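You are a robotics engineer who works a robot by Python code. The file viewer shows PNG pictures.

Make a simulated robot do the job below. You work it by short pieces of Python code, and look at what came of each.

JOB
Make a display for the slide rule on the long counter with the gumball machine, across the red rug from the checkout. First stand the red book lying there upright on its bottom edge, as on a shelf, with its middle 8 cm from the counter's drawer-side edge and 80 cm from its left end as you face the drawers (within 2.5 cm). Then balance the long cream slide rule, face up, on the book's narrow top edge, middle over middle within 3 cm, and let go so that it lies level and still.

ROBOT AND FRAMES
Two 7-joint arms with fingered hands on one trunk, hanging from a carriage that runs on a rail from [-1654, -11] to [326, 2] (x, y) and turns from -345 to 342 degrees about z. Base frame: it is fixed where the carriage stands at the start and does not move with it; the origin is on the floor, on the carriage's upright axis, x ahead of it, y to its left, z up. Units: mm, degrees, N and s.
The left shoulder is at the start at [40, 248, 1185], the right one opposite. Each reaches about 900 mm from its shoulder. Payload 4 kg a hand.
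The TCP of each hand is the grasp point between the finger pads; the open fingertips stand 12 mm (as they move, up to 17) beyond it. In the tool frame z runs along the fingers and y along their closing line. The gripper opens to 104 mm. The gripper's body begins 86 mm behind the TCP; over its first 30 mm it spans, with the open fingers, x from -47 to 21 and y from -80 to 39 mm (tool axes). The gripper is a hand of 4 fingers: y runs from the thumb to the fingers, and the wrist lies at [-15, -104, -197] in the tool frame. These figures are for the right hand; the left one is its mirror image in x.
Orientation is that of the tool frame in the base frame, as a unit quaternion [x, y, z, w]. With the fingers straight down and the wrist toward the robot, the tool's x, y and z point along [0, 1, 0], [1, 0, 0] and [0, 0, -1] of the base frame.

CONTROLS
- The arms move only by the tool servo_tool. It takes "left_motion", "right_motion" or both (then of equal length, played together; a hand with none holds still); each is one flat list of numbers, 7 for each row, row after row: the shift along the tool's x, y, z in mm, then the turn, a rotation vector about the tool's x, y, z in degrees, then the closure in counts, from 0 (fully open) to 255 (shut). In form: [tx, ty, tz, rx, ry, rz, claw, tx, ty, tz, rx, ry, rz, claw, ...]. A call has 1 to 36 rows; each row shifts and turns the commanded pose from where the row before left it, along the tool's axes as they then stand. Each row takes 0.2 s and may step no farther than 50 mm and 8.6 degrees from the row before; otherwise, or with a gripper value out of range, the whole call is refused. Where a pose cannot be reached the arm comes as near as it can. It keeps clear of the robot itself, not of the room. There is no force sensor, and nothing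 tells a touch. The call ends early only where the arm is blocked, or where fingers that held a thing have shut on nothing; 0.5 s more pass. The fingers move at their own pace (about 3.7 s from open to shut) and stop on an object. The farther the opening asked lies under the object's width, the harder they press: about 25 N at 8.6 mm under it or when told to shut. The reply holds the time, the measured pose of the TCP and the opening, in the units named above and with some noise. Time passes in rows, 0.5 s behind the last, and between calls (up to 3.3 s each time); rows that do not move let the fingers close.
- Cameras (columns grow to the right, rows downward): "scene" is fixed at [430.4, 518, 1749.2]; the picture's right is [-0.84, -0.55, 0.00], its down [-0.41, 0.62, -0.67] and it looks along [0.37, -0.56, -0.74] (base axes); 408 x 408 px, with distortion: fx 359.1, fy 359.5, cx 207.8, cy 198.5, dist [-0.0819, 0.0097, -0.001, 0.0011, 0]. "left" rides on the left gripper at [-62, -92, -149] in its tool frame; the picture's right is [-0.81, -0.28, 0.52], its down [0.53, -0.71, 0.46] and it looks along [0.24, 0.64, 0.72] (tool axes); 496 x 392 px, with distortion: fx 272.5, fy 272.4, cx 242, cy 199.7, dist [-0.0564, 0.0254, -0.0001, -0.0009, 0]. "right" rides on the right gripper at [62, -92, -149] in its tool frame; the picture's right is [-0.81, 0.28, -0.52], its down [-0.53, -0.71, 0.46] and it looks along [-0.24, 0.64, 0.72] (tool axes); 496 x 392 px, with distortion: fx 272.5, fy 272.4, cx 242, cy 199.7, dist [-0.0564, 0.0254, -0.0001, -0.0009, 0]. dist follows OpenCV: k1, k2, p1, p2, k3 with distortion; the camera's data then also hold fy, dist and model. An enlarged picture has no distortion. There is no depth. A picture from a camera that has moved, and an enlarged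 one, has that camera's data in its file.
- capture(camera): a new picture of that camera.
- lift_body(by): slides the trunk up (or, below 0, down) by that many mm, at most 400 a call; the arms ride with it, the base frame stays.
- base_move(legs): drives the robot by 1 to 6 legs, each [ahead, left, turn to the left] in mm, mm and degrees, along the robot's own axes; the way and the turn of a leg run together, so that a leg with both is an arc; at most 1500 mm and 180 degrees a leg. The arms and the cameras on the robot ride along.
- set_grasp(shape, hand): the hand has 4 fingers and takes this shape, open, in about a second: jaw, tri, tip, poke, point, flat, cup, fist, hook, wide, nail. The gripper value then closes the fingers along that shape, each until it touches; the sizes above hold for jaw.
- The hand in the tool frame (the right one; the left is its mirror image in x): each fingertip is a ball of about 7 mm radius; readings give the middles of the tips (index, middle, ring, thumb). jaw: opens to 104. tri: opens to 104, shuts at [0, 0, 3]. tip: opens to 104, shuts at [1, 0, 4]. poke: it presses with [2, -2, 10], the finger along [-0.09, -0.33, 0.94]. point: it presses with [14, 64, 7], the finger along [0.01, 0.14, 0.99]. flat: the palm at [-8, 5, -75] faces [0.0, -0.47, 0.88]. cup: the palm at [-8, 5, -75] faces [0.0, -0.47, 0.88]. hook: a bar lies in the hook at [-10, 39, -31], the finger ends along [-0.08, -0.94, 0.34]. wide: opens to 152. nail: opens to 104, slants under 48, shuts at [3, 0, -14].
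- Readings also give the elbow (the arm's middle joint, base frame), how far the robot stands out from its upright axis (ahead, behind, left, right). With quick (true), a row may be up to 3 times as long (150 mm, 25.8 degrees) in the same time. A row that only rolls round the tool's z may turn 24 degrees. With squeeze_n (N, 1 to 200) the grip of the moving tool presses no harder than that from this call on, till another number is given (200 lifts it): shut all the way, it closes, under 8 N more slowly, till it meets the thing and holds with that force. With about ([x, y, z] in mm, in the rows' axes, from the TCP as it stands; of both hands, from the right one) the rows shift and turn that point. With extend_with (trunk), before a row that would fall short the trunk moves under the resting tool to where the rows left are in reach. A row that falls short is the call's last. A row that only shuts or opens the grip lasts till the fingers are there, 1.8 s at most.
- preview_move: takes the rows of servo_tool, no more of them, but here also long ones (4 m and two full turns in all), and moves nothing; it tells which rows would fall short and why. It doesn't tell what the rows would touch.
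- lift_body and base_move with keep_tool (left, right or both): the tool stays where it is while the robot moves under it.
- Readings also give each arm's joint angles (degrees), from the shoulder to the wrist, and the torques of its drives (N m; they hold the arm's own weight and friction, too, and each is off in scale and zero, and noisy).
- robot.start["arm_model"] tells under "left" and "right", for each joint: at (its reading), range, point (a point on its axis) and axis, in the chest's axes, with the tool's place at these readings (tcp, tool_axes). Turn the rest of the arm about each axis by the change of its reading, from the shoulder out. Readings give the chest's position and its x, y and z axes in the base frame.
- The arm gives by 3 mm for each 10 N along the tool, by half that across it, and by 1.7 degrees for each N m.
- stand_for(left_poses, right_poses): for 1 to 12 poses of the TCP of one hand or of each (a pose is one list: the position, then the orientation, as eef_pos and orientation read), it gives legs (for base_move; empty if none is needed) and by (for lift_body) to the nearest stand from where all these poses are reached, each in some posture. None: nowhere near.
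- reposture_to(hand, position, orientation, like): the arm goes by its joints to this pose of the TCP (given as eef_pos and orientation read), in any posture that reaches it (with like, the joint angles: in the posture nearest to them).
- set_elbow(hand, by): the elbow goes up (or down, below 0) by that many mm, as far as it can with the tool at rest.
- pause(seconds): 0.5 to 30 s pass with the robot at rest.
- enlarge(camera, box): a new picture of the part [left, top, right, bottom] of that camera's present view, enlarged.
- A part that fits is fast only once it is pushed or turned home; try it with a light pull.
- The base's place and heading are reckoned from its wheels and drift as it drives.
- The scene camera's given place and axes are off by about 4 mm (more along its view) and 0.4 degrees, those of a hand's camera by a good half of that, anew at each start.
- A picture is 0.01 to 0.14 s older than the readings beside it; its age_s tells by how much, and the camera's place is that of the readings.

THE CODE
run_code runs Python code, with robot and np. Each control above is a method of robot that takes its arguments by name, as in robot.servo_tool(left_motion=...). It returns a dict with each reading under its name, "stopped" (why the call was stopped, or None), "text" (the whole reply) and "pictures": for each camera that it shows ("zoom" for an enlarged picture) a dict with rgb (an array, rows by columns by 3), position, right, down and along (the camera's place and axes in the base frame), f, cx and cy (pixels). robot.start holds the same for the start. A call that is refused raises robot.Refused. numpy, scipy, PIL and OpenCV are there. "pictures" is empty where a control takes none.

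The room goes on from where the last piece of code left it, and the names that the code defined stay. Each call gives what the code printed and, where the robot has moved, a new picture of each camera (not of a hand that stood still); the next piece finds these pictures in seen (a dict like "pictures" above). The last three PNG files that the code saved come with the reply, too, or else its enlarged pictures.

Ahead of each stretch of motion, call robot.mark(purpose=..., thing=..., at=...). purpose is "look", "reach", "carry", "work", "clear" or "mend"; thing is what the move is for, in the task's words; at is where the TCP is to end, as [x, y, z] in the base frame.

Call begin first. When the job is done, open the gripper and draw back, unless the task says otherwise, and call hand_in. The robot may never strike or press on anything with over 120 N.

Request:
begin()

```text
The code runs in /workdir/runs/start0.
time: 0.0
left_eef_pos: [544.0, 194.9, 1084.5]
left_orientation: [0.707, 0.707, 0.0, 0.0]
left_finger_gap: 103.8
left_shape: jaw
left_fingertips: [[-5.5, 58.3, 2.9], [10.7, 58.9, 2.8], [28.4, 60.5, 0.0], [-0.1, -58.3, 2.0]]
left_joint angles: [48.8, 24.3, -21.5, 115.7, 29.8, -115.1, 32.0]
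left_joint torques: [15.01, 1.37, 2.93, 3.89, -0.2, 0.43, 0.16]
left_elbow: [283.6, 372.8, 1008.4]
right_eef_pos: [467.4, -191.8, 1150.2]
right_orientation: [0.707, 0.707, 0.001, 0.0]
right_finger_gap: 103.7
right_shape: jaw
right_fingertips: [[6.3, 58.2, 2.5], [-11.5, 58.4, 3.9], [-27.3, 59.1, -0.7], [0.3, -59.6, 1.9]]
right_joint angles: [67.7, 43.4, -35.3, 125.7, 59.2, -115.2, 55.1]
right_joint torques: [20.1, 2.95, 6.96, 0.14, -0.61, 0.32, -0.11]
right_elbow: [278.4, -459.5, 1113.6]
trunk travel left (down, up): [-387.0, 376.0]
robot x, y, heading: [2.8, 2.3, -0.3]
stands out: [620.0, 94.0, 446.0, 538.0]
chest position: [0.5, -0.6, 1184.7]
chest axes: [[1.0, 0.0, 0.0], [0.0, 1.0, 0.0], [0.0, 0.0, 1.0]]
at 0 s; pictures: scene, right, left
```

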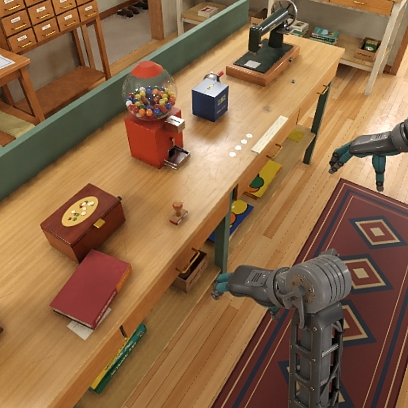

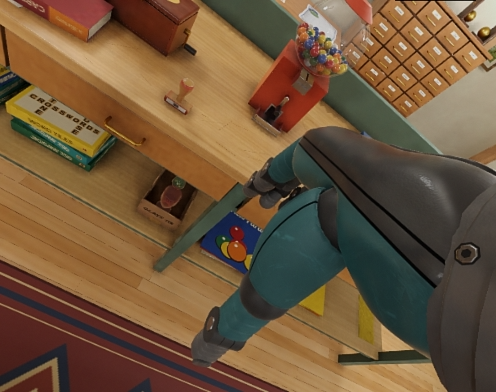

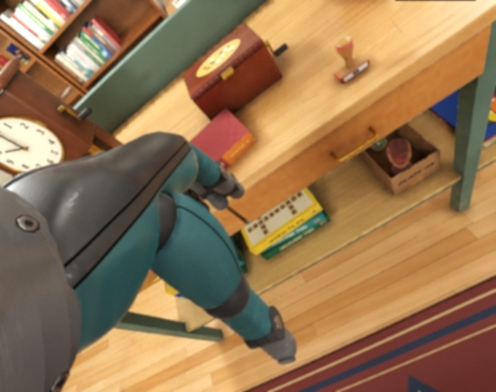

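```python
import json, pickle
s=robot.start
print(s.keys())
for k,v in s['pictures'].items():
    print(k,{a:(b if a!='rgb' else b.shape) for a,b in v.items()})
print(json.dumps(s['arm_model']))
z1=robot.enlarge(camera='scene',box=[20,220,160,360])
z2=robot.enlarge(camera='scene',box=[220,90,310,180])
z3=robot.enlarge(camera='scene',box=[0,0,408,408])
print(z1['text'])
print({a:(b if a!='rgb' else b.shape) for a,b in z1['pictures']['zoom'].items()})
```

```text
dict_keys(['stopped', 'text', 'time', 'left_eef_pos', 'left_orientation', 'left_finger_gap', 'left_shape', 'left_fingertips', 'left_joint angles', 'left_joint torques', 'left_elbow', 'right_eef_pos', 'right_orientation', 'right_finger_gap', 'right_shape', 'right_fingertips', 'right_joint angles', 'right_joint torques', 'right_elbow', 'trunk travel left (down, up)', 'robot x, y, heading', 'stands out', 'chest position', 'chest axes', 'pictures', 'arm_model'])
scene {'position': array([ 430.4,  518. , 1749.2]), 'right': array([-0.8357, -0.5492,  0.    ]), 'down': array([-0.4056,  0.6171, -0.6743]), 'along': array([ 0.3703, -0.5634, -0.7385]), 'f': 359.1, 'cx': 207.8, 'cy': 198.5, 'fy': 359.5, 'dist': array([-0.0819,  0.0097, -0.001 ,  0.0011,  0.    ]), 'model': 'radial', 'age_s': 0.031, 'rgb': (408, 408, 3)}
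right {'position': array([ 375.2, -128.4, 1298.2]), 'right': array([ 0.2744, -0.8105,  0.5174]), 'down': array([-0.7138, -0.5323, -0.4551]), 'along': array([ 0.6443, -0.2444, -0.7247]), 'f': 272.5, 'cx': 242.0, 'cy': 199.7, 'fy': 272.4, 'dist': array([-0.0564,  0.0254, -0.0001, -0.0009,  0.    ]), 'model': 'radial', 'age_s': 0.049, 'rgb': (392, 496, 3)}
left {'position': array([ 452.6,  132.5, 1233.6]), 'right': array([-0.2768, -0.8104, -0.5165]), 'down': array([-0.7133,  0.5334, -0.4547]), 'along': array([ 0.6439,  0.2425, -0.7256]), 'f': 272.5, 'cx': 242.0, 'cy': 199.7, 'fy': 272.4, 'dist': array([-0.0564,  0.0254, -0.0001, -0.0009,  0.    ]), 'model': 'radial', 'age_s': 0.038, 'rgb': (392, 496, 3)}
{"left": {"at": [48.75, 24.33, -21.53, 115.67, 29.79, -115.07, 31.99], "range": [[-66.0, 170.0], [-23.0, 147.0], [-147.0, 147.0], [2.0, 144.0], [-164.0, 164.0], [-115.0, 115.0], [-172.0, 172.0]], "point": [[40.0, 176.5, 0.0], [40.0, 248.3, 0.0], [106.7, 288.4, -58.5], [284.6, 371.7, -176.5], [353.7, 324.7, -95.1], [439.3, 210.0, 96.3], [472.4, 210.0, 52.4]], "axis": [[0.0, -1.0, 0.0], [0.6593, 0.0, 0.7519], [-0.6851, -0.412, 0.6008], [0.0462, -0.8476, -0.5286], [-0.3585, 0.4798, -0.8008], [-0.4232, -0.8481, -0.3188], [-0.6018, 0.0001, 0.7987]], "slides": [false, false, false, false, false, false, false], "tcp": [543.8, 194.9, -100.9], "tool_axes": [[0.0001, 1.0, 0.0], [1.0, -0.0001, -0.0001], [-0.0001, 0.0, -1.0]]}, "right": {"at": [67.74, 43.44, -35.34, 125.7, 59.24, -115.17, 55.1], "range": [[-66.0, 170.0], [-23.0, 147.0], [-147.0, 147.0], [2.0, 144.0], [-164.0, 164.0], [-115.0, 115.0], [-172.0, 172.0]], "point": [[40.0, -176.5, 0.0], [40.0, -248.3, 0.0], [105.4, -315.2, -26.8], [278.9, -458.5, -70.6], [325.5, -384.6, 6.6], [363.2, -207.2, 162.3], [396.3, -207.2, 118.3]],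 "axis": [[0.0, -1.0, 0.0], [-0.3788, 0.0, -0.9255], [0.672, -0.6876, -0.275], [-0.3, -0.5923, 0.7478], [0.1577, 0.7423, 0.6512], [0.655, -0.5722, 0.4936], [0.6018, -0.0001, -0.7986]], "slides": [false, false, false, false, false, false, false], "tcp": [467.7, -192.2, -35.0], "tool_axes": [[0.0, 1.0, -0.0001], [1.0, 0.0, 0.0], [0.0, -0.0001, -1.0]]}}
2.75 times; it has an f, cx and cy of its own
{'position': array([ 430.4,  518. , 1749.2]), 'right': array([-0.8357, -0.5492,  0.    ]), 'down': array([-0.4056,  0.6171, -0.6743]), 'along': array([ 0.3703, -0.5634, -0.7385]), 'f': 988.0, 'cx': 539.7, 'cy': -57.6, 'age_s': 0.031, 'rgb': (408, 408, 3)}
at 0 s; pictures: 002_zoom.png, 003_zoom.png, 004_zoom.png
```

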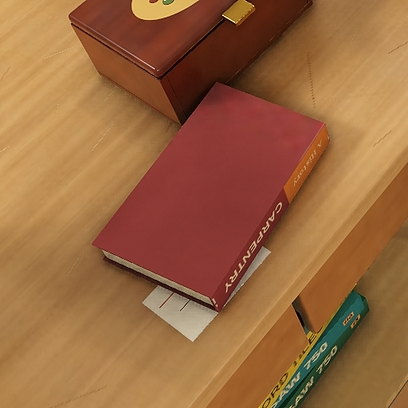

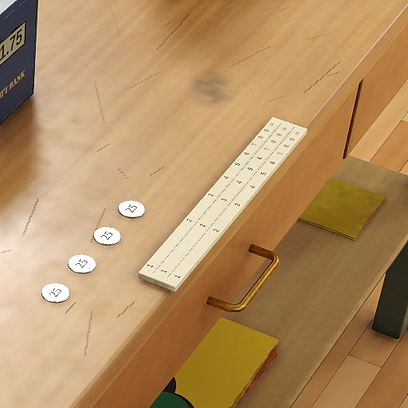

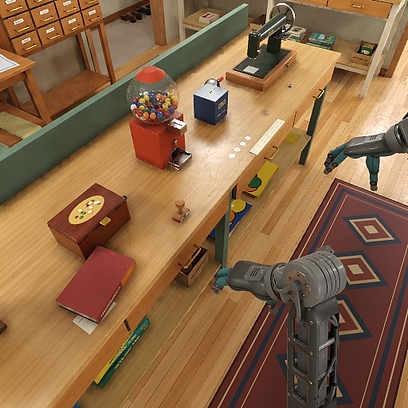

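```python
from PIL import Image
import cv2
P={}
def zoom(name,cam,box,up=2):
    r=robot.enlarge(camera=cam,box=box)
    p=r['pictures']['zoom']; P[name]=p
    im=Image.fromarray(p['rgb'].astype(np.uint8))
    im=im.resize((im.width*up,im.height*up),Image.BICUBIC); im.save(name+'.png')
    print(name,r['text'],p['rgb'].shape,p['f'],p['cx'],p['cy'])
    return p
P['s0']=s['pictures']['scene'];P['l0']=s['pictures']['left'];P['r0']=s['pictures']['right']
zoom('sb','scene',[40,240,140,340])
zoom('lb','left',[160,70,290,200])
zoom('rb','right',[0,0,140,110])
```

```text
sb 3.87 times; it has an f, cx and cy of its own (408, 408, 3) 1388.4 671.4 -159.4
lb 2.94 times; it has an f, cx and cy of its own (388, 496, 3) 800.4 298.4 386.8
rb 3.37 times; it has an f, cx and cy of its own (388, 496, 3) 919.2 842.0 694.2
at 0 s; pictures: sb.png, lb.png, rb.png
```

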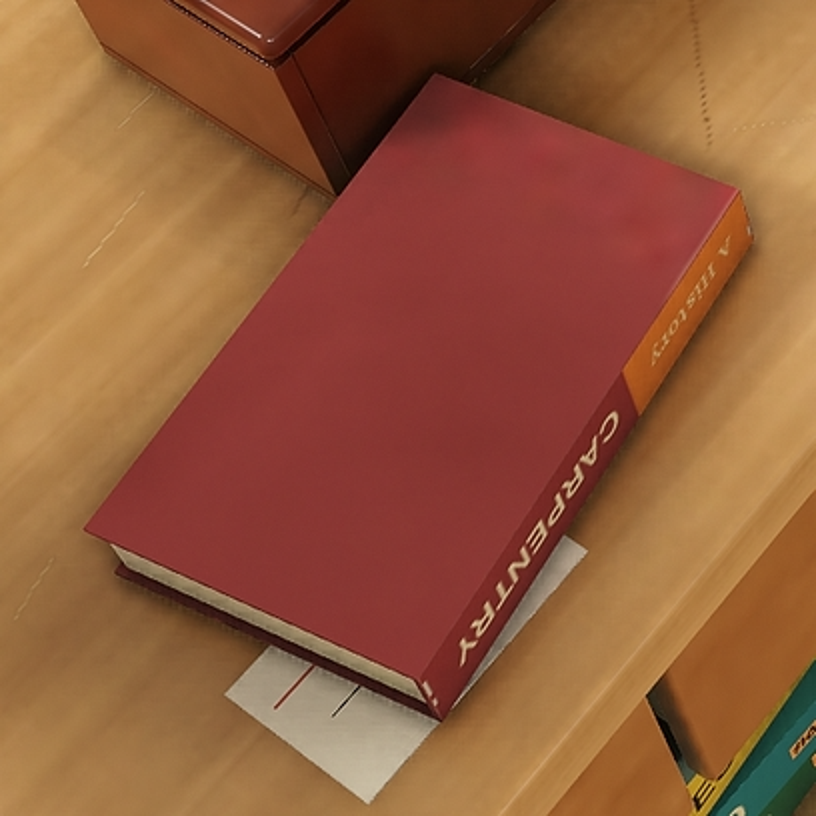

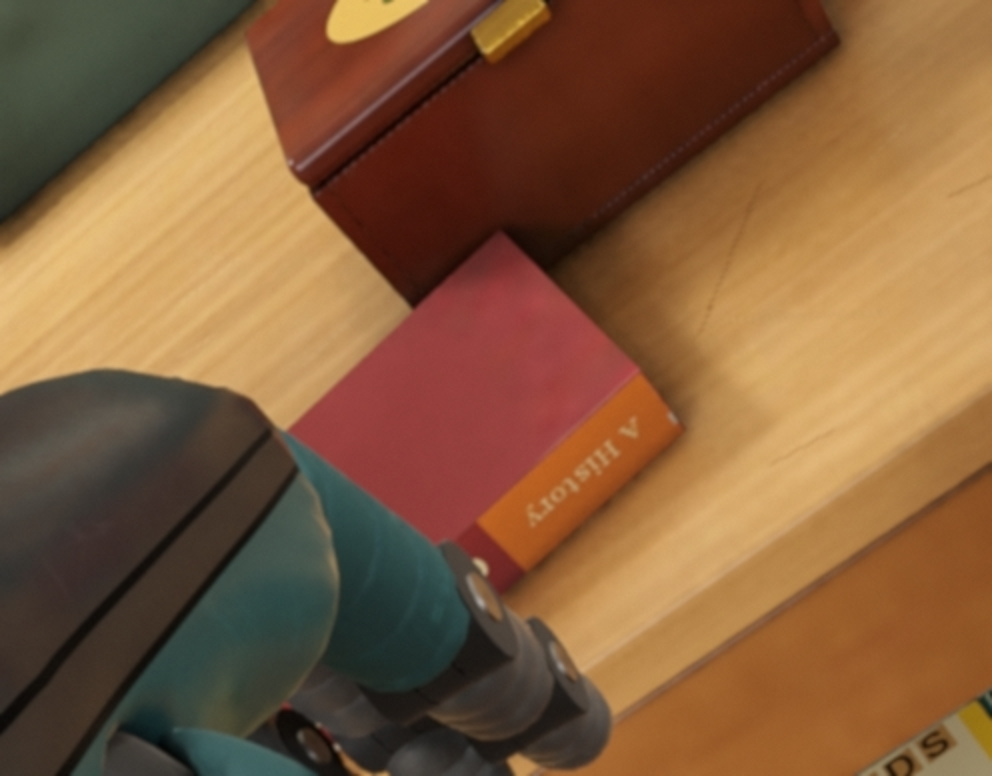

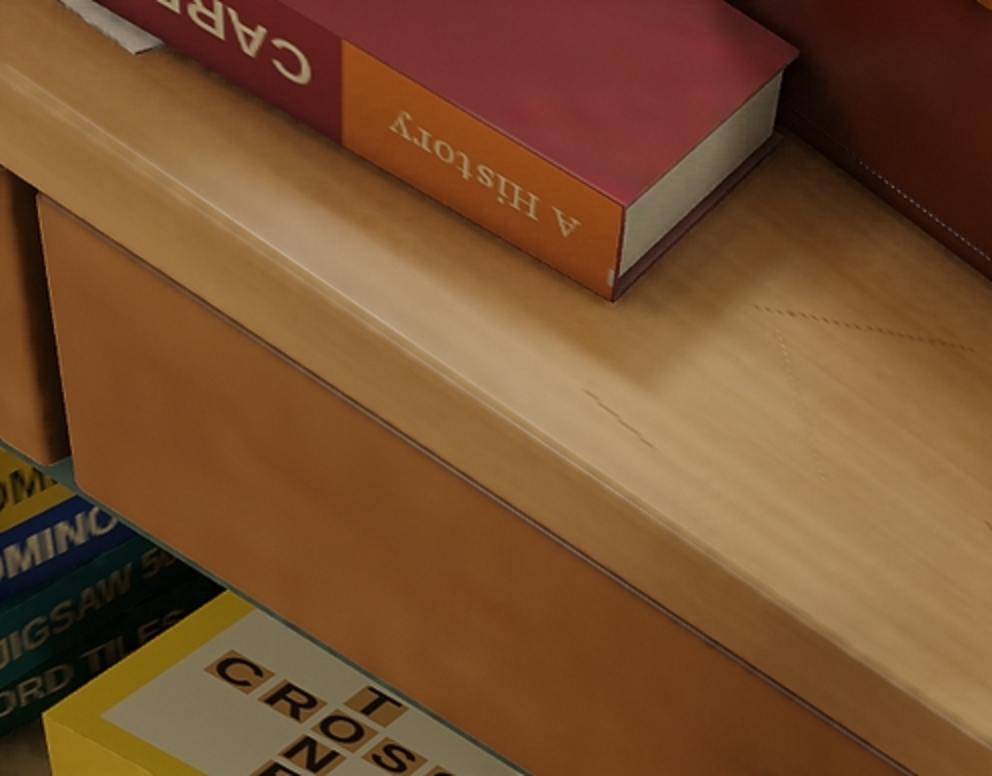

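```python
def ray(p,u,v,up=1):
    if up!=1: u=(u+0.5)/up-0.5; v=(v+0.5)/up-0.5
    if 'dist' in p and p.get('dist') is not None:
        K=np.array([[p['f'],0,p['cx']],[0,p.get('fy',p['f']),p['cy']],[0,0,1]])
        x,y=cv2.undistortPoints(np.array([[[u,v]]],float),K,np.array(p['dist']))[0,0]
    else:
        x=(u-p['cx'])/p['f']; y=(v-p['cy'])/p['f']
    d=np.array(p['along'])+x*np.array(p['right'])+y*np.array(p['down'])
    return np.array(p['position'],float),d/np.linalg.norm(d)
def tri(*rays):
    A=np.zeros((3,3));b=np.zeros(3)
    for o,d in rays:
        M=np.eye(3)-np.outer(d,d);A+=M;b+=M@o
    X=np.linalg.solve(A,b)
    return X.round(1),[round(float(np.linalg.norm(np.cross(X-o,d))),1) for o,d in rays]
def onz(r,z):
    o,d=r; return (o+d*(z-o[2])/d[2]).round(1)
def proj(p,X,up=1):
    X=np.atleast_2d(np.array(X,float))-p['position']
    c=np.stack([X@p['right'],X@p['down'],X@p['along']],1)
    if 'dist' in p:
        K=np.array([[p['f'],0,p['cx']],[0,p.get('fy',p['f']),p['cy']],[0,0,1]])
        uv=cv2.projectPoints(c,np.zeros(3),np.zeros(3),K,np.array(p['dist']))[0][:,0]
    else: uv=c[:,:2]/c[:,2:]*p['f']+[p['cx'],p['cy']]
    return (uv+0.5)*up-0.5
R2=lambda n,u,v: ray(P[n],u,v,2)
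print('A',tri(R2('sb',437,73),R2('lb',501,231),R2('rb',799,53)))
print('B',tri(R2('sb',739,190),R2('lb',638,370),R2('rb',624,207)))
print('B0',tri(R2('sb',755,238),R2('lb',683,428),R2('rb',613,301)))
print('O',tri(R2('sb',622,372),R2('lb',477,519),R2('rb',342,40)))
print('O0',tri(R2('sb',640,415),R2('lb',525,571),R2('rb',342,146)))
Image.fromarray(P['l0']['rgb']).resize((1240,980),Image.BICUBIC).save('l0.png')
Image.fromarray(P['r0']['rgb']).resize((1240,980),Image.BICUBIC).save('r0.png')
Image.fromarray(P['s0']['rgb']).resize((1020,1020),Image.BICUBIC).save('s0.png')
```

```text
A (array([1035.5,  208.8,  886.1]), [2.2, 5.2, 3.8])
B (array([906.5, 185.7, 887.8]), [2.2, 4.8, 3.4])
B0 (array([905.7, 185.6, 855.7]), [2.2, 4.7, 3.3])
O (array([892.4, 261.5, 887.3]), [2.3, 5.6, 3.9])
O0 (array([892. , 261.7, 855.3]), [2.0, 4.9, 3.7])
at 0 s; pictures: l0.png, r0.png, s0.png
```

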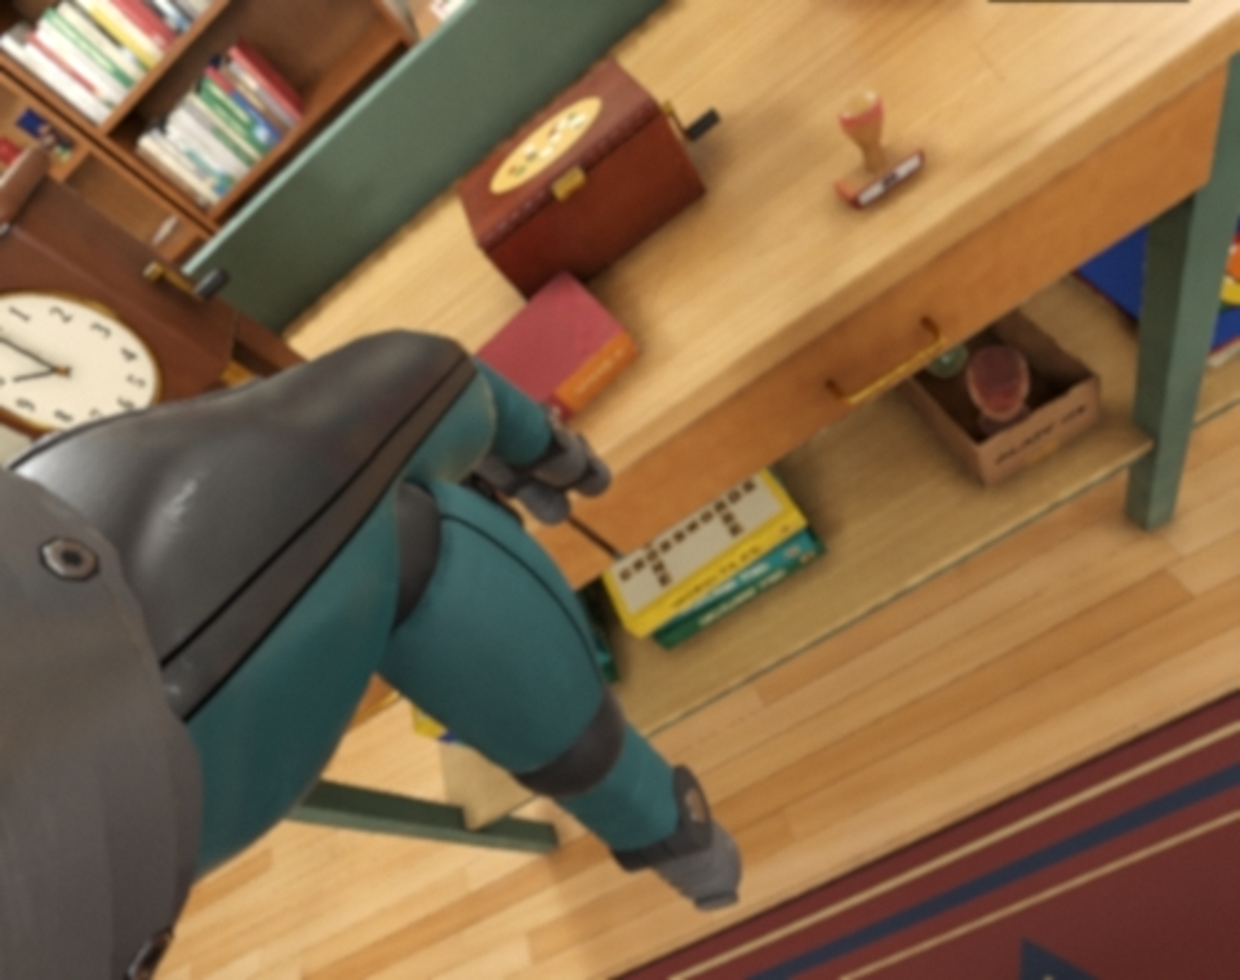

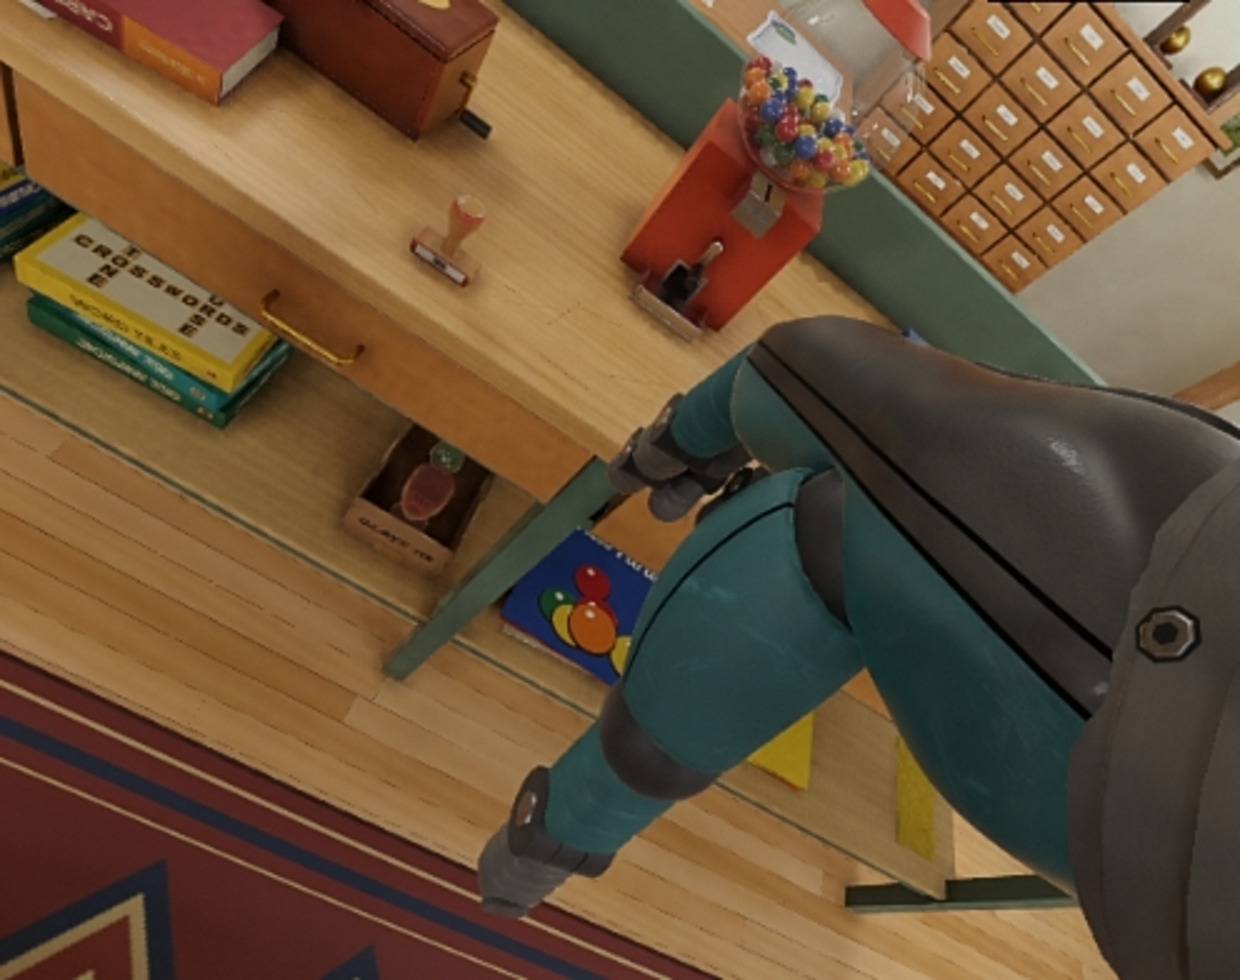

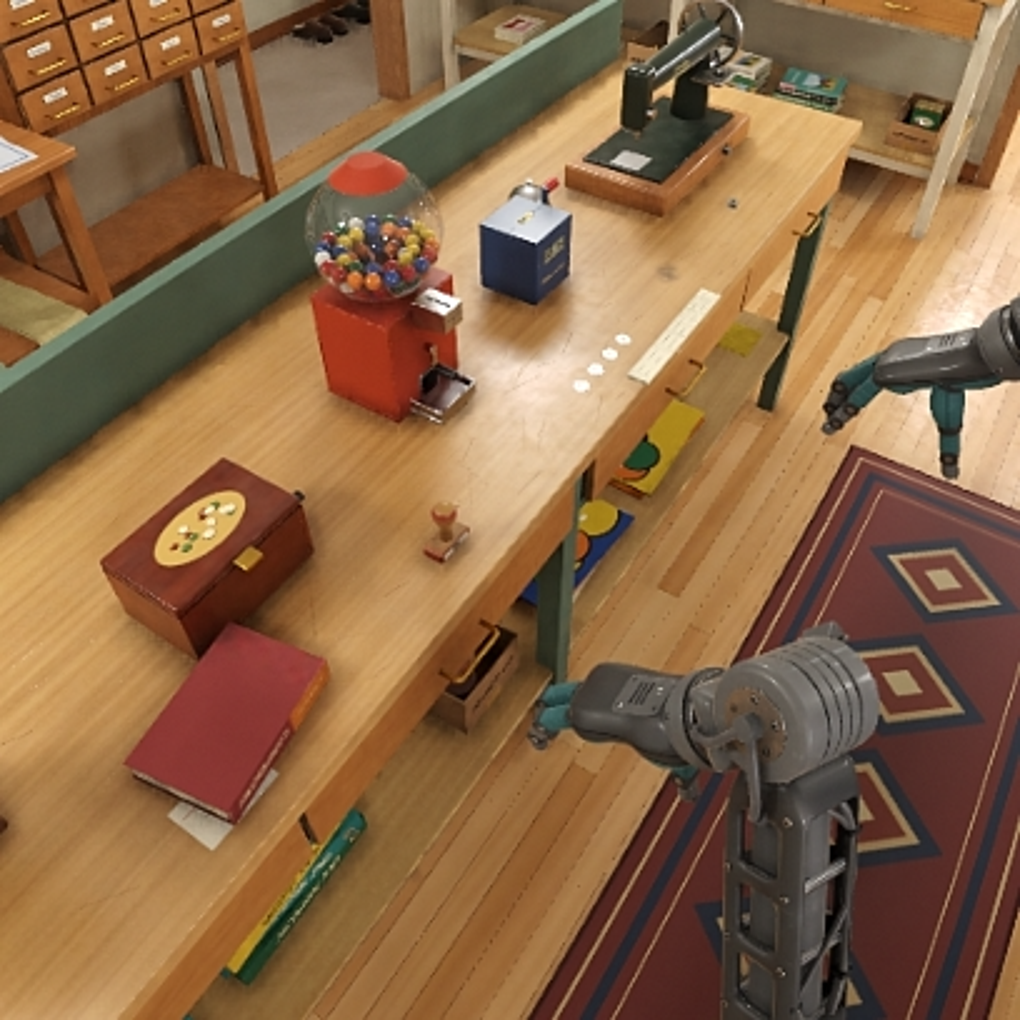

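```python
for n,(u,v),z in [('A',(437,73),887),('B',(739,190),887),('C',(417,679),887),('D',(83,529),887),('C0',(441,721),855),('D0',(115,572),855),('B0',(755,238),855),
  ('pap1',(225,695),855),('pap2',(369,802),855),('pap3',(587,551),855),('box',(338,195),855),('boxb',(105,50),855)]:
    print(n,onz(R2('sb',u,v),z))
zoom('sr','scene',[235,100,305,170])
zoom('se','scene',[290,20,360,90])
zoom('le','left',[40,70,160,170])
```

```text
A [1036.5  210.6  887. ]
B [908.5 187.  887. ]
C [873.  378.6 887. ]
D [1001.9  403.1  887. ]
C0 [872.6 379.  855. ]
D0 [1001.7  403.2  855. ]
B0 [907.5 187.  855. ]
pap1 [938.  411.7 855. ]
pap2 [872.7 410.3 855. ]
pap3 [873.9 310.2 855. ]
box [1049.8  258.5  855. ]
boxb [1174.7  262.4  855. ]
sr 5.75 times; it has an f, cx and cy of its own (408, 408, 3) 2064.6 -156.7 571.5
se 5.45 times; it has an f, cx and cy of its own (408, 408, 3) 1958.6 -451.5 1004.9
le 3.74 times; it has an f, cx and cy of its own (388, 496, 3) 1020.4 790.6 499.5
at 0 s; pictures: sr.png, se.png, le.png
```

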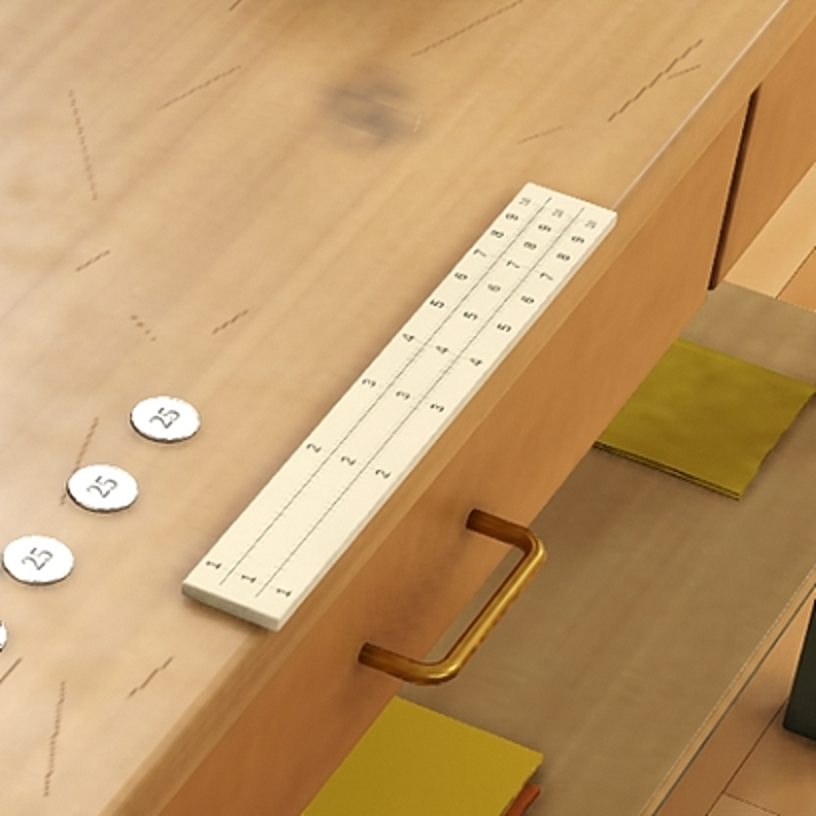

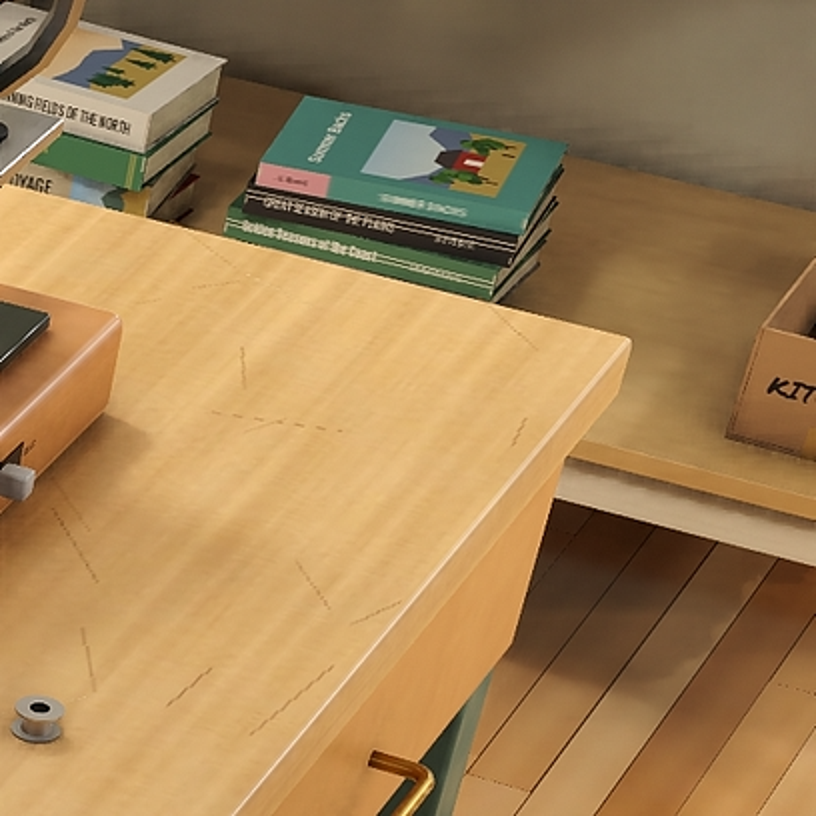

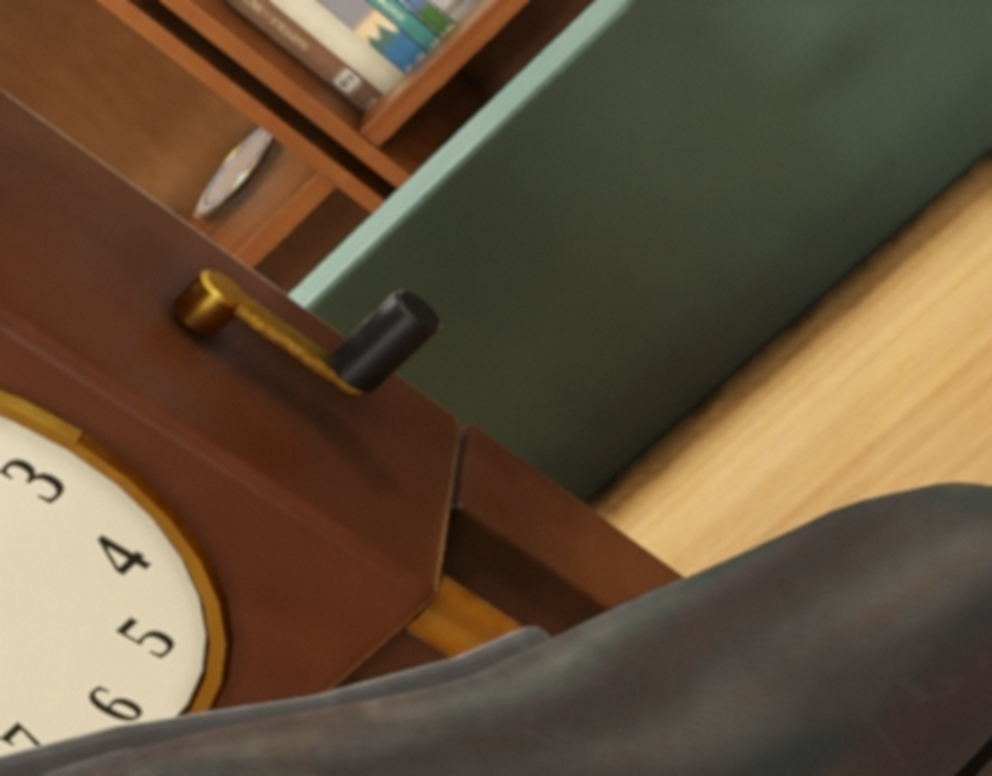

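```python
for n,(u,v),z in [('r1',(182,586),863),('r2',(278,620),863),('r3',(617,212),863),('r4',(528,182),863),('r1b',(182,596),855),('r2b',(276,631),855),('edge1',(786,0),855),('edge2',(620,200),855),('edge3',(100,816),855),('edge4',(250,640),855),('coin',(165,417),857),('coin2',(102,486),857),('coin3',(38,558),857)]:
    print(n,onz(R2('sr',u,v),z))
for n,(u,v),z in [('corner',(630,337),855),('e',(232,816),855),('end',(0,185),855)]:
    print(n,onz(R2('se',u,v),z))
print('sb edge',onz(R2('sb',497,816),855),onz(R2('sb',816,455),855))
print('rb edge',onz(R2('rb',5,65),855),onz(R2('rb',520,420),855),onz(R2('rb',992,745),855))
print('lb edge',onz(R2('lb',590,668),855),onz(R2('lb',992,393),855))
zoom('ll','left',[100,270,240,370])
zoom('rl','right',[320,290,440,390])
zoom('sl','scene',[285,70,355,175])
```

```text
r1 [ 875.1 -457.3  863. ]
r2 [ 840.4 -459.4  863. ]
r3 [ 843.9 -730.8  863. ]
r4 [ 879.3 -730.1  863. ]
r1b [ 876.6 -461.5  855. ]
r2b [ 842.1 -462.9  855. ]
edge1 [ 852.1 -908.9  855. ]
edge2 [ 849.9 -749.6  855. ]
edge3 [ 846.7 -353.   855. ]
edge4 [ 847.1 -454.2  855. ]
coin [ 926.9 -540.7  857. ]
coin2 [ 926.5 -495.4  857. ]
coin3 [ 925.6 -450.1  857. ]
corner [  860.4 -1550.2   855. ]
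e [  853.1 -1009.9   855. ]
end [ 1203.3 -1542.    855. ]
sb edge [835.5 391.1 855. ] [832.  240.7 855. ]
rb edge [837.8 319.8 855. ] [837.  171.3 855. ] [836.3  15.8 855. ]
lb edge [830.8 247.7 855. ] [831.6  89.6 855. ]
ll 3.45 times; it has an f, cx and cy of its own (388, 496, 3) 940.4 502.6 -229.8
rl 3.68 times; it has an f, cx and cy of its own (388, 496, 3) 1001.6 -273.9 -335.9
sl 3.79 times; it has an f, cx and cy of its own (408, 408, 3) 1361.3 -228.1 497.2
at 0 s; pictures: ll.png, rl.png, sl.png
```

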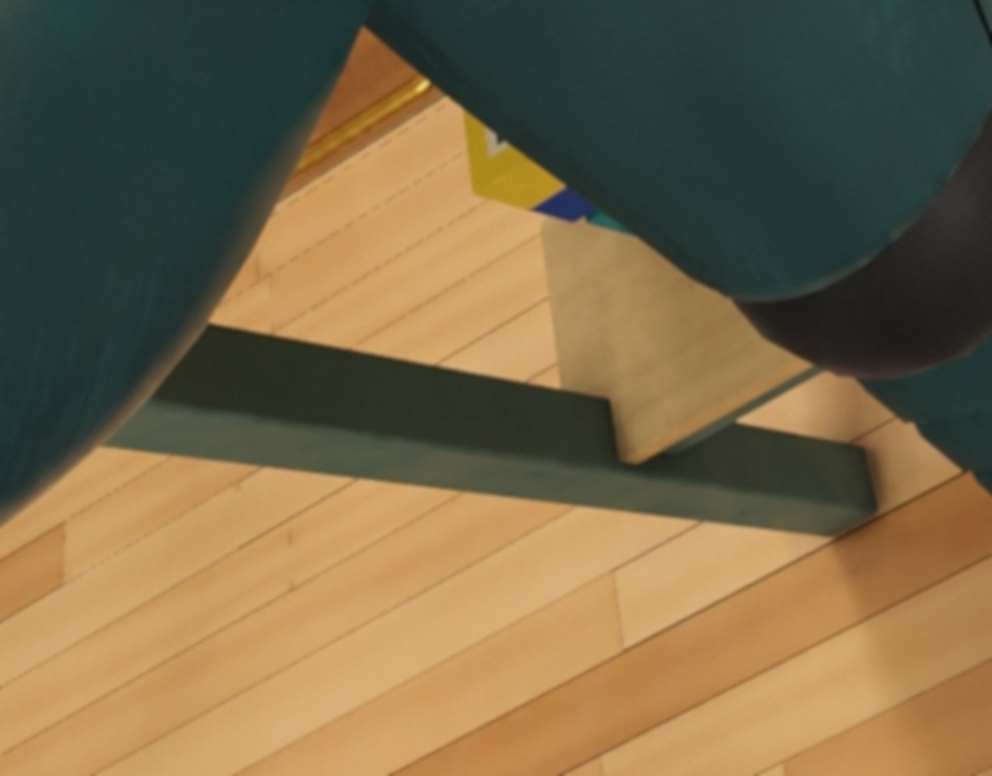

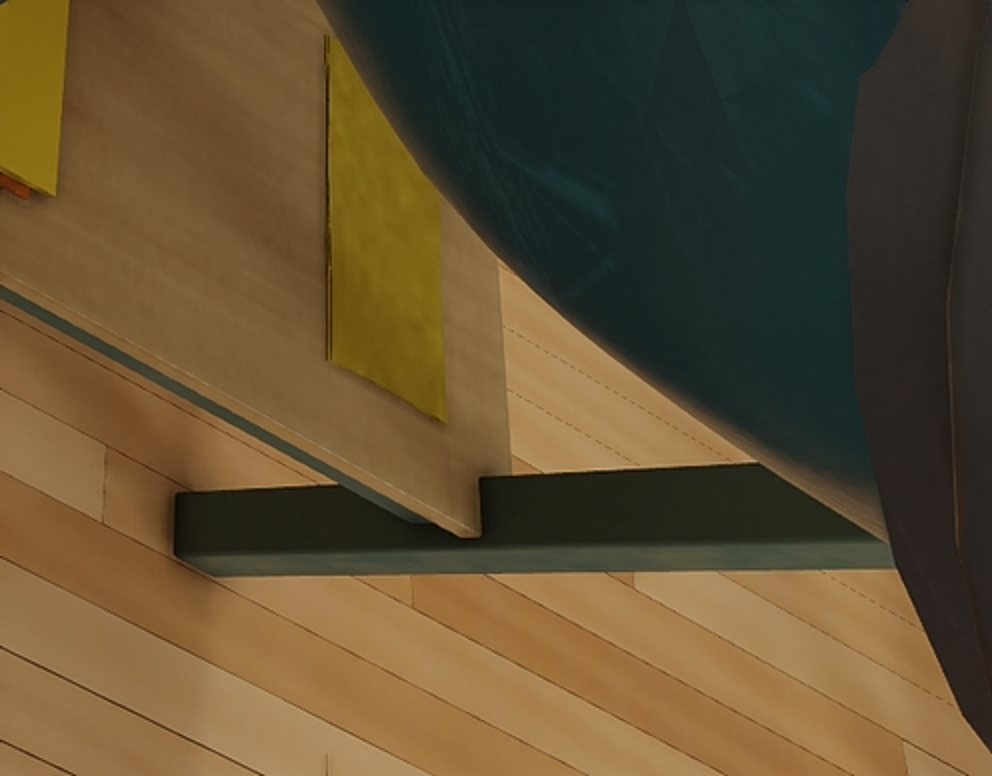

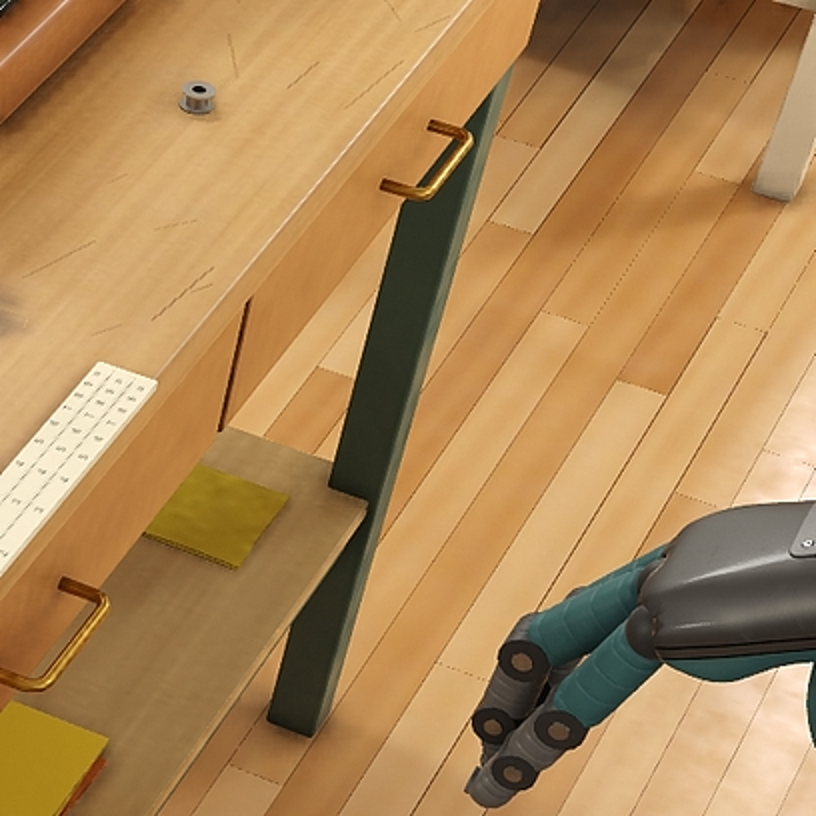

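```python
print('left leg',[onz(R2('ll',*p),0) for p in [(866,446),(877,511),(832,536)]])
print('right leg r',[onz(R2('rl',*p),0) for p in [(175,492),(174,555),(214,576)]])
print('right leg s',[onz(R2('sl',*p),0) for p in [(267,721),(313,737),(330,708)]])
zoom('sm','scene',[160,185,260,285])
zoom('lm','left',[320,20,496,220])
zoom('rm','right',[90,70,260,280])
```

```text
left leg [array([889.9, 894.1,   0. ]), array([846. , 896.9,   0. ]), array([844.9, 937.8,   0. ])]
right leg r [array([  907. , -1496.7,     0. ]), array([  861.6, -1498.3,     0. ]), array([  861.8, -1542.5,     0. ])]
right leg s [array([  924.1, -1493.6,     0. ]), array([  878.4, -1496.4,     0. ]), array([  880.8, -1544.3,    -0. ])]
sm 4.05 times; it has an f, cx and cy of its own (408, 408, 3) 1454.5 195.1 55.0
lm 1.88 times; it has an f, cx and cy of its own (388, 496, 3) 511.9 0.7 348.3
rm 1.81 times; it has an f, cx and cy of its own (388, 496, 3) 492.7 371.9 239.9
at 0 s; pictures: sm.png, lm.png, rm.png
```

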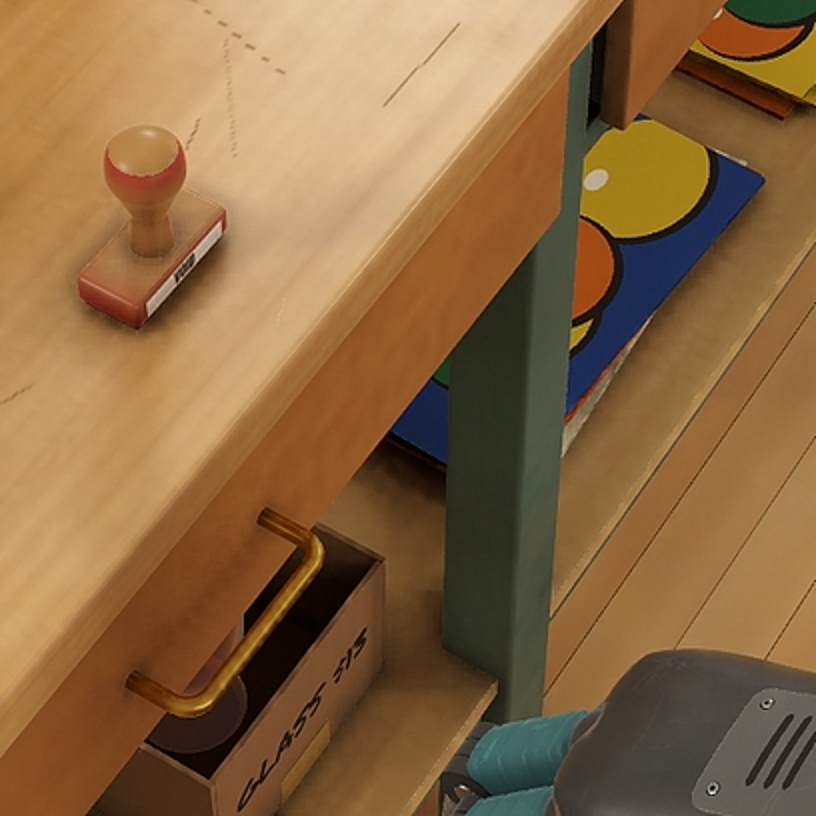

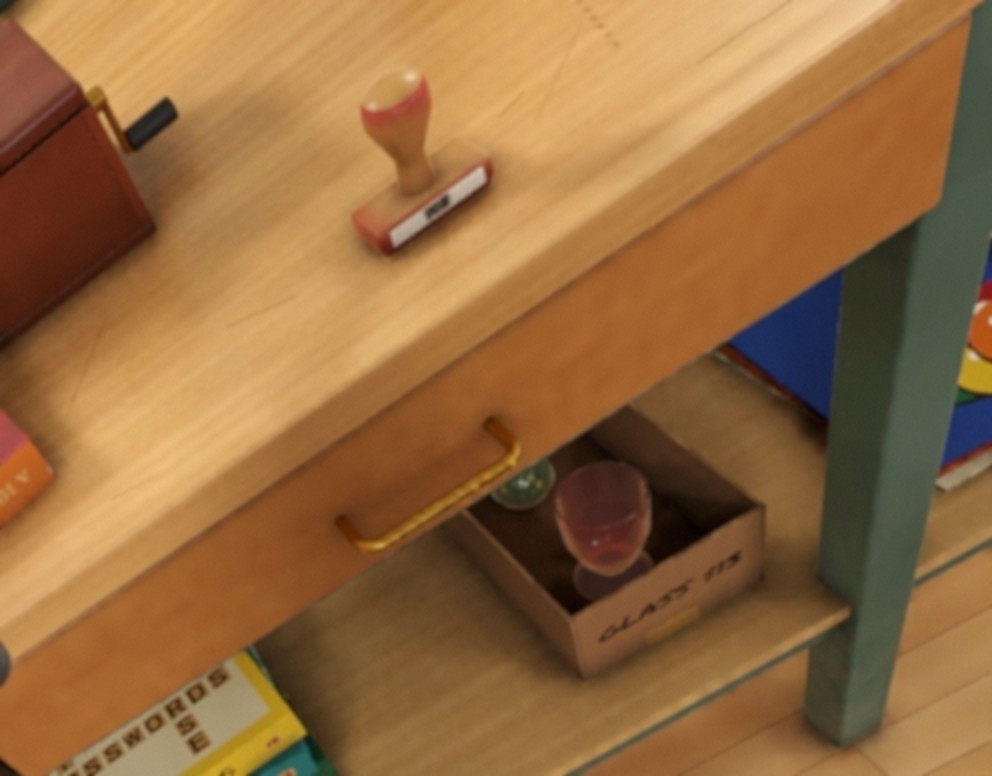

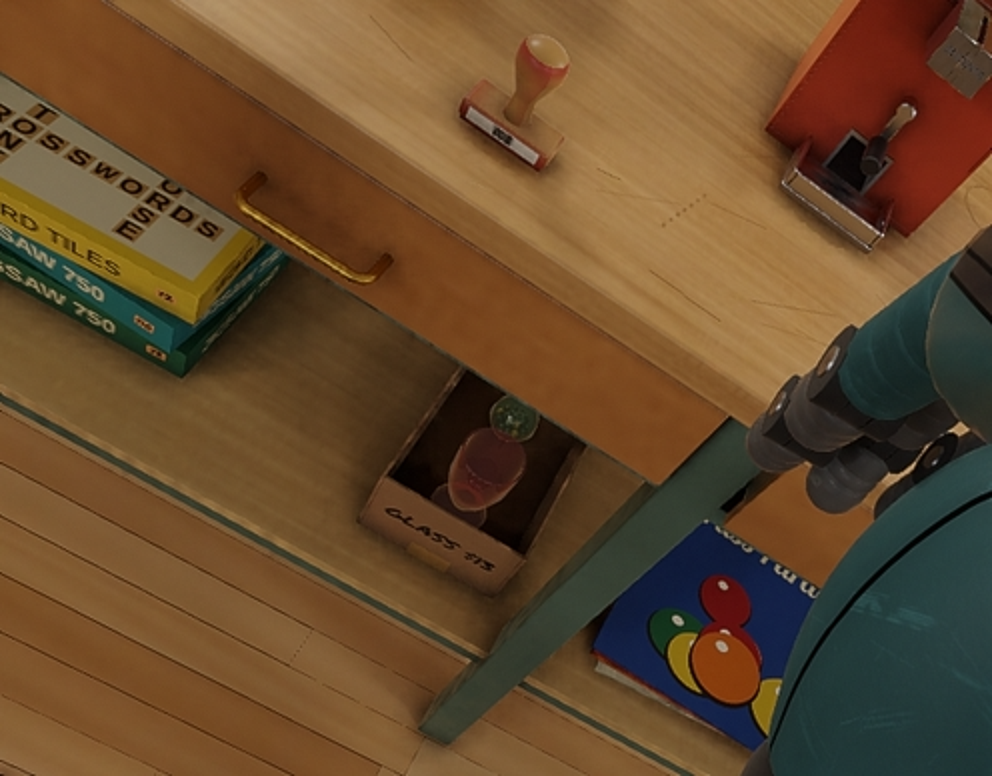

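```python
from scipy.optimize import least_squares
from scipy.spatial.transform import Rotation as Rot
CAM={}
for n in P: CAM[n]={'s':'scene','l':'left','r':'right'}[n[0]]
obs={
'A':[('sb',437,73),('lb',501,231),('rb',799,53)],
'B':[('sb',739,190),('lb',638,370),('rb',624,207)],
'B0':[('sb',755,238),('lb',683,428),('rb',613,301)],
'O':[('sb',622,372),('lb',477,519),('rb',342,40)],
'O0':[('sb',640,415),('lb',525,571),('rb',342,146)],
'h1':[('sm',133,682),('lm',342,522),('rm',261,177)],
'h2':[('sm',265,517),('lm',492,424),('rm',388,258)],
'dr':[('sm',558,215),('lm',938,203),('rm',657,486)],
'bx':[('sm',384,559),('lm',763,505),('rm',524,558)],
'sh':[('sm',497,683),('lm',849,606),('rm',484,656)],
'ml1':[('lm',838,747),('rm',420,730)],
'ml2':[('lm',879,728),('rm',446,746)],
'rl1':[('rl',175,492),('sl',267,721)],
'rl2':[('rl',174,555),('sl',313,737)],
'rl3':[('rl',214,576),('sl',330,708)],
'st':[('sm',185,268),('lm',438,207),('rm',503,135)],
'cl1':[('rl',445,424),('sl',289,495)],
'cl2':[('rl',330,360),('sl',237,568)],
'sh2':[('rl',480,535),('sl',367,502)],
}
zfix={'ml1':0,'ml2':0,'rl1':0,'rl2':0,'rl3':0}
corr={c:np.zeros(6) for c in ['scene','left','right']}
def cp(p,cam,cr=None):
    c=(cr or corr)[cam]
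    Rm=np.stack([p['right'],p['down'],p['along']],1)
    q=dict(p); q['position']=np.array(p['position'])+Rm@c[:3]
    Rn=Rm@Rot.from_rotvec(np.radians(c[3:])).as_matrix()
    q['right'],q['down'],q['along']=Rn.T
    return q
def RC(n,u,v,up=2): return ray(cp(P[n],CAM[n]),u,v,up)
def BA():
    global corr
    names=list(obs)
    X0=np.array([tri(*[R2(*o) for o in obs[k]])[0] for k in names])
    def f(x):
        cr={'scene':x[0:6],'left':x[6:12],'right':x[12:18]}
        X=x[18:].reshape(-1,3); r=[]
        r+=list(x[0:6]/[3,3,5,.3,.3,.3]); r+=list(x[6:12]/[1.7,1.7,2.5,.2,.2,.2]); r+=list(x[12:18]/[1.7,1.7,2.5,.2,.2,.2])
        cps={}
        for k,Xk in zip(names,X):
            for n,u,v in obs[k]:
                if n not in cps: cps[n]=cp(P[n],CAM[n],cr)
                r+=list((proj(cps[n],Xk,2)[0]-[u,v])/2.0)
            if k in zfix: r.append((Xk[2]-zfix[k])/1.0)
        return np.array(r)
    sol=least_squares(f,np.r_[np.zeros(18),X0.ravel()],loss='soft_l1')
    x=sol.x; corr={'scene':x[0:6],'left':x[6:12],'right':x[12:18]}
    print({k:v.round(2) for k,v in corr.items()}, 'rms',np.sqrt(np.mean(sol.fun**2)), 'max',np.abs(sol.fun).max())
    return dict(zip(names,x[18:].reshape(-1,3).round(1)))
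XX=BA()
for k,v in XX.items(): print(k,v)
zt=(XX['B0'][2]+XX['O0'][2])/2; zb=(XX['A'][2]+XX['B'][2]+XX['O'][2])/3
print(zt,zb)
print('left leg',[onz(RC('ll',*p),0) for p in [(866,446),(877,511),(832,536)]])
for n,(u,v),z in [('corner',(630,337),zt),('e',(232,816),zt),('end',(0,185),zt)]:
    print(n,onz(RC('se',u,v),z))
for n,(u,v),z in [('r1',(182,586),zt+6),('r2',(278,620),zt+6),('r3',(617,212),zt+6),('r4',(528,182),zt+6),('r1b',(182,596),zt),('r2b',(276,631),zt),('edge1',(786,0),zt),('edge2',(620,200),zt),('edge3',(100,816),zt),('edge4',(250,640),zt),('coin',(165,417),zt+2)]:
    print(n,onz(RC('sr',u,v),z))
print('sb edge',onz(RC('sb',497,816),zt),onz(RC('sb',816,455),zt))
print('rb edge',onz(RC('rb',5,65),zt),onz(RC('rb',520,420),zt),onz(RC('rb',992,745),zt))
print('lb edge',onz(RC('lb',590,668),zt),onz(RC('lb',992,393),zt))
for n,(u,v),z in [('A',(437,73),zb),('B',(739,190),zb),('C',(417,679),zb),('D',(83,529),zb),('C0',(441,721),zt),('D0',(115,572),zt),
  ('pap1',(225,695),zt),('pap2',(369,802),zt),('pap3',(587,551),zt),('box',(338,195),zt),('boxb',(105,50),zt),('boxf',(555,0),zt)]:
    print(n,onz(RC('sb',u,v),z))
```

```text
{'scene': array([ 0.33, -0.72,  3.37,  0.03,  0.36,  0.01]), 'left': array([-1.31,  0.42, -1.03, -0.07, -0.13,  0.03]), 'right': array([ 0.25,  0.43,  1.59,  0.01,  0.22, -0.08])} rms 0.3910456037078651 max 1.3367608568414653
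A [1028.3  205.5  890.5]
B [901.2 182.7 891.6]
B0 [900.4 182.6 859.8]
O [887.1 258.1 891.3]
O0 [886.8 258.  859.5]
h1 [836.2  68.3 768.3]
h2 [836.4 -21.8 769.6]
dr [ 840.5 -263.7  717.2]
bx [ 921.3 -241.1  394.1]
sh [ 861.2 -269.9  279.4]
ml1 [ 857.3 -278.3   -0. ]
ml2 [ 855.2 -318.1   -0. ]
rl1 [  911.2 -1507.     -0. ]
rl2 [  865.6 -1508.9     0. ]
rl3 [  866.7 -1554.7    -0. ]
st [886.8 -44.4 870.6]
cl1 [  937.9 -1480.5   271.9]
cl2 [  936.2 -1363.1   270.8]
sh2 [  878.2 -1516.5   267.9]
859.65 891.1333333333332
left leg [array([889.5, 900.5,   0. ]), array([845.5, 903.2,   0. ]), array([844.3, 944.2,   0. ])]
corner [  848.5 -1552.2   859.6]
e [  842.9 -1010.5   859.6]
end [ 1189.6 -1542.7   859.6]
r1 [ 867.3 -460.6  865.6]
r2 [ 832.8 -462.7  865.6]
r3 [ 835.5 -734.1  865.6]
r4 [ 870.7 -733.4  865.6]
r1b [ 867.8 -462.7  859.6]
r2b [ 833.5 -464.   859.6]
edge1 [ 842.2 -909.4  859.6]
edge2 [ 840.4 -750.2  859.6]
edge3 [ 838.4 -354.5  859.6]
edge4 [ 838.6 -455.3  859.6]
coin [ 917.5 -541.6  861.6]
sb edge [829.6 385.3 859.6] [825.7 236.1 859.6]
rb edge [832.8 310.5 859.6] [832.4 164.6 859.6] [832.3  11.4 859.6]
lb edge [827.  249.1 859.6] [827.6  92.4 859.6]
A [1028.2  205.6  891.1]
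B [901.5 182.5 891.1]
C [866.9 372.9 891.1]
D [994.4 396.7 891.1]
C0 [866.3 373.3 859.6]
D0 [994.  396.7 859.6]
pap1 [931.  405.4 859.6]
pap2 [866.5 404.2 859.6]
pap3 [867.3 305.  859.6]
box [1041.2  253.1  859.6]
boxb [1164.7  256.6  859.6]
boxf [1036.6  144.3  859.6]
at 0 s; pictures: none, as the robot has not moved
```

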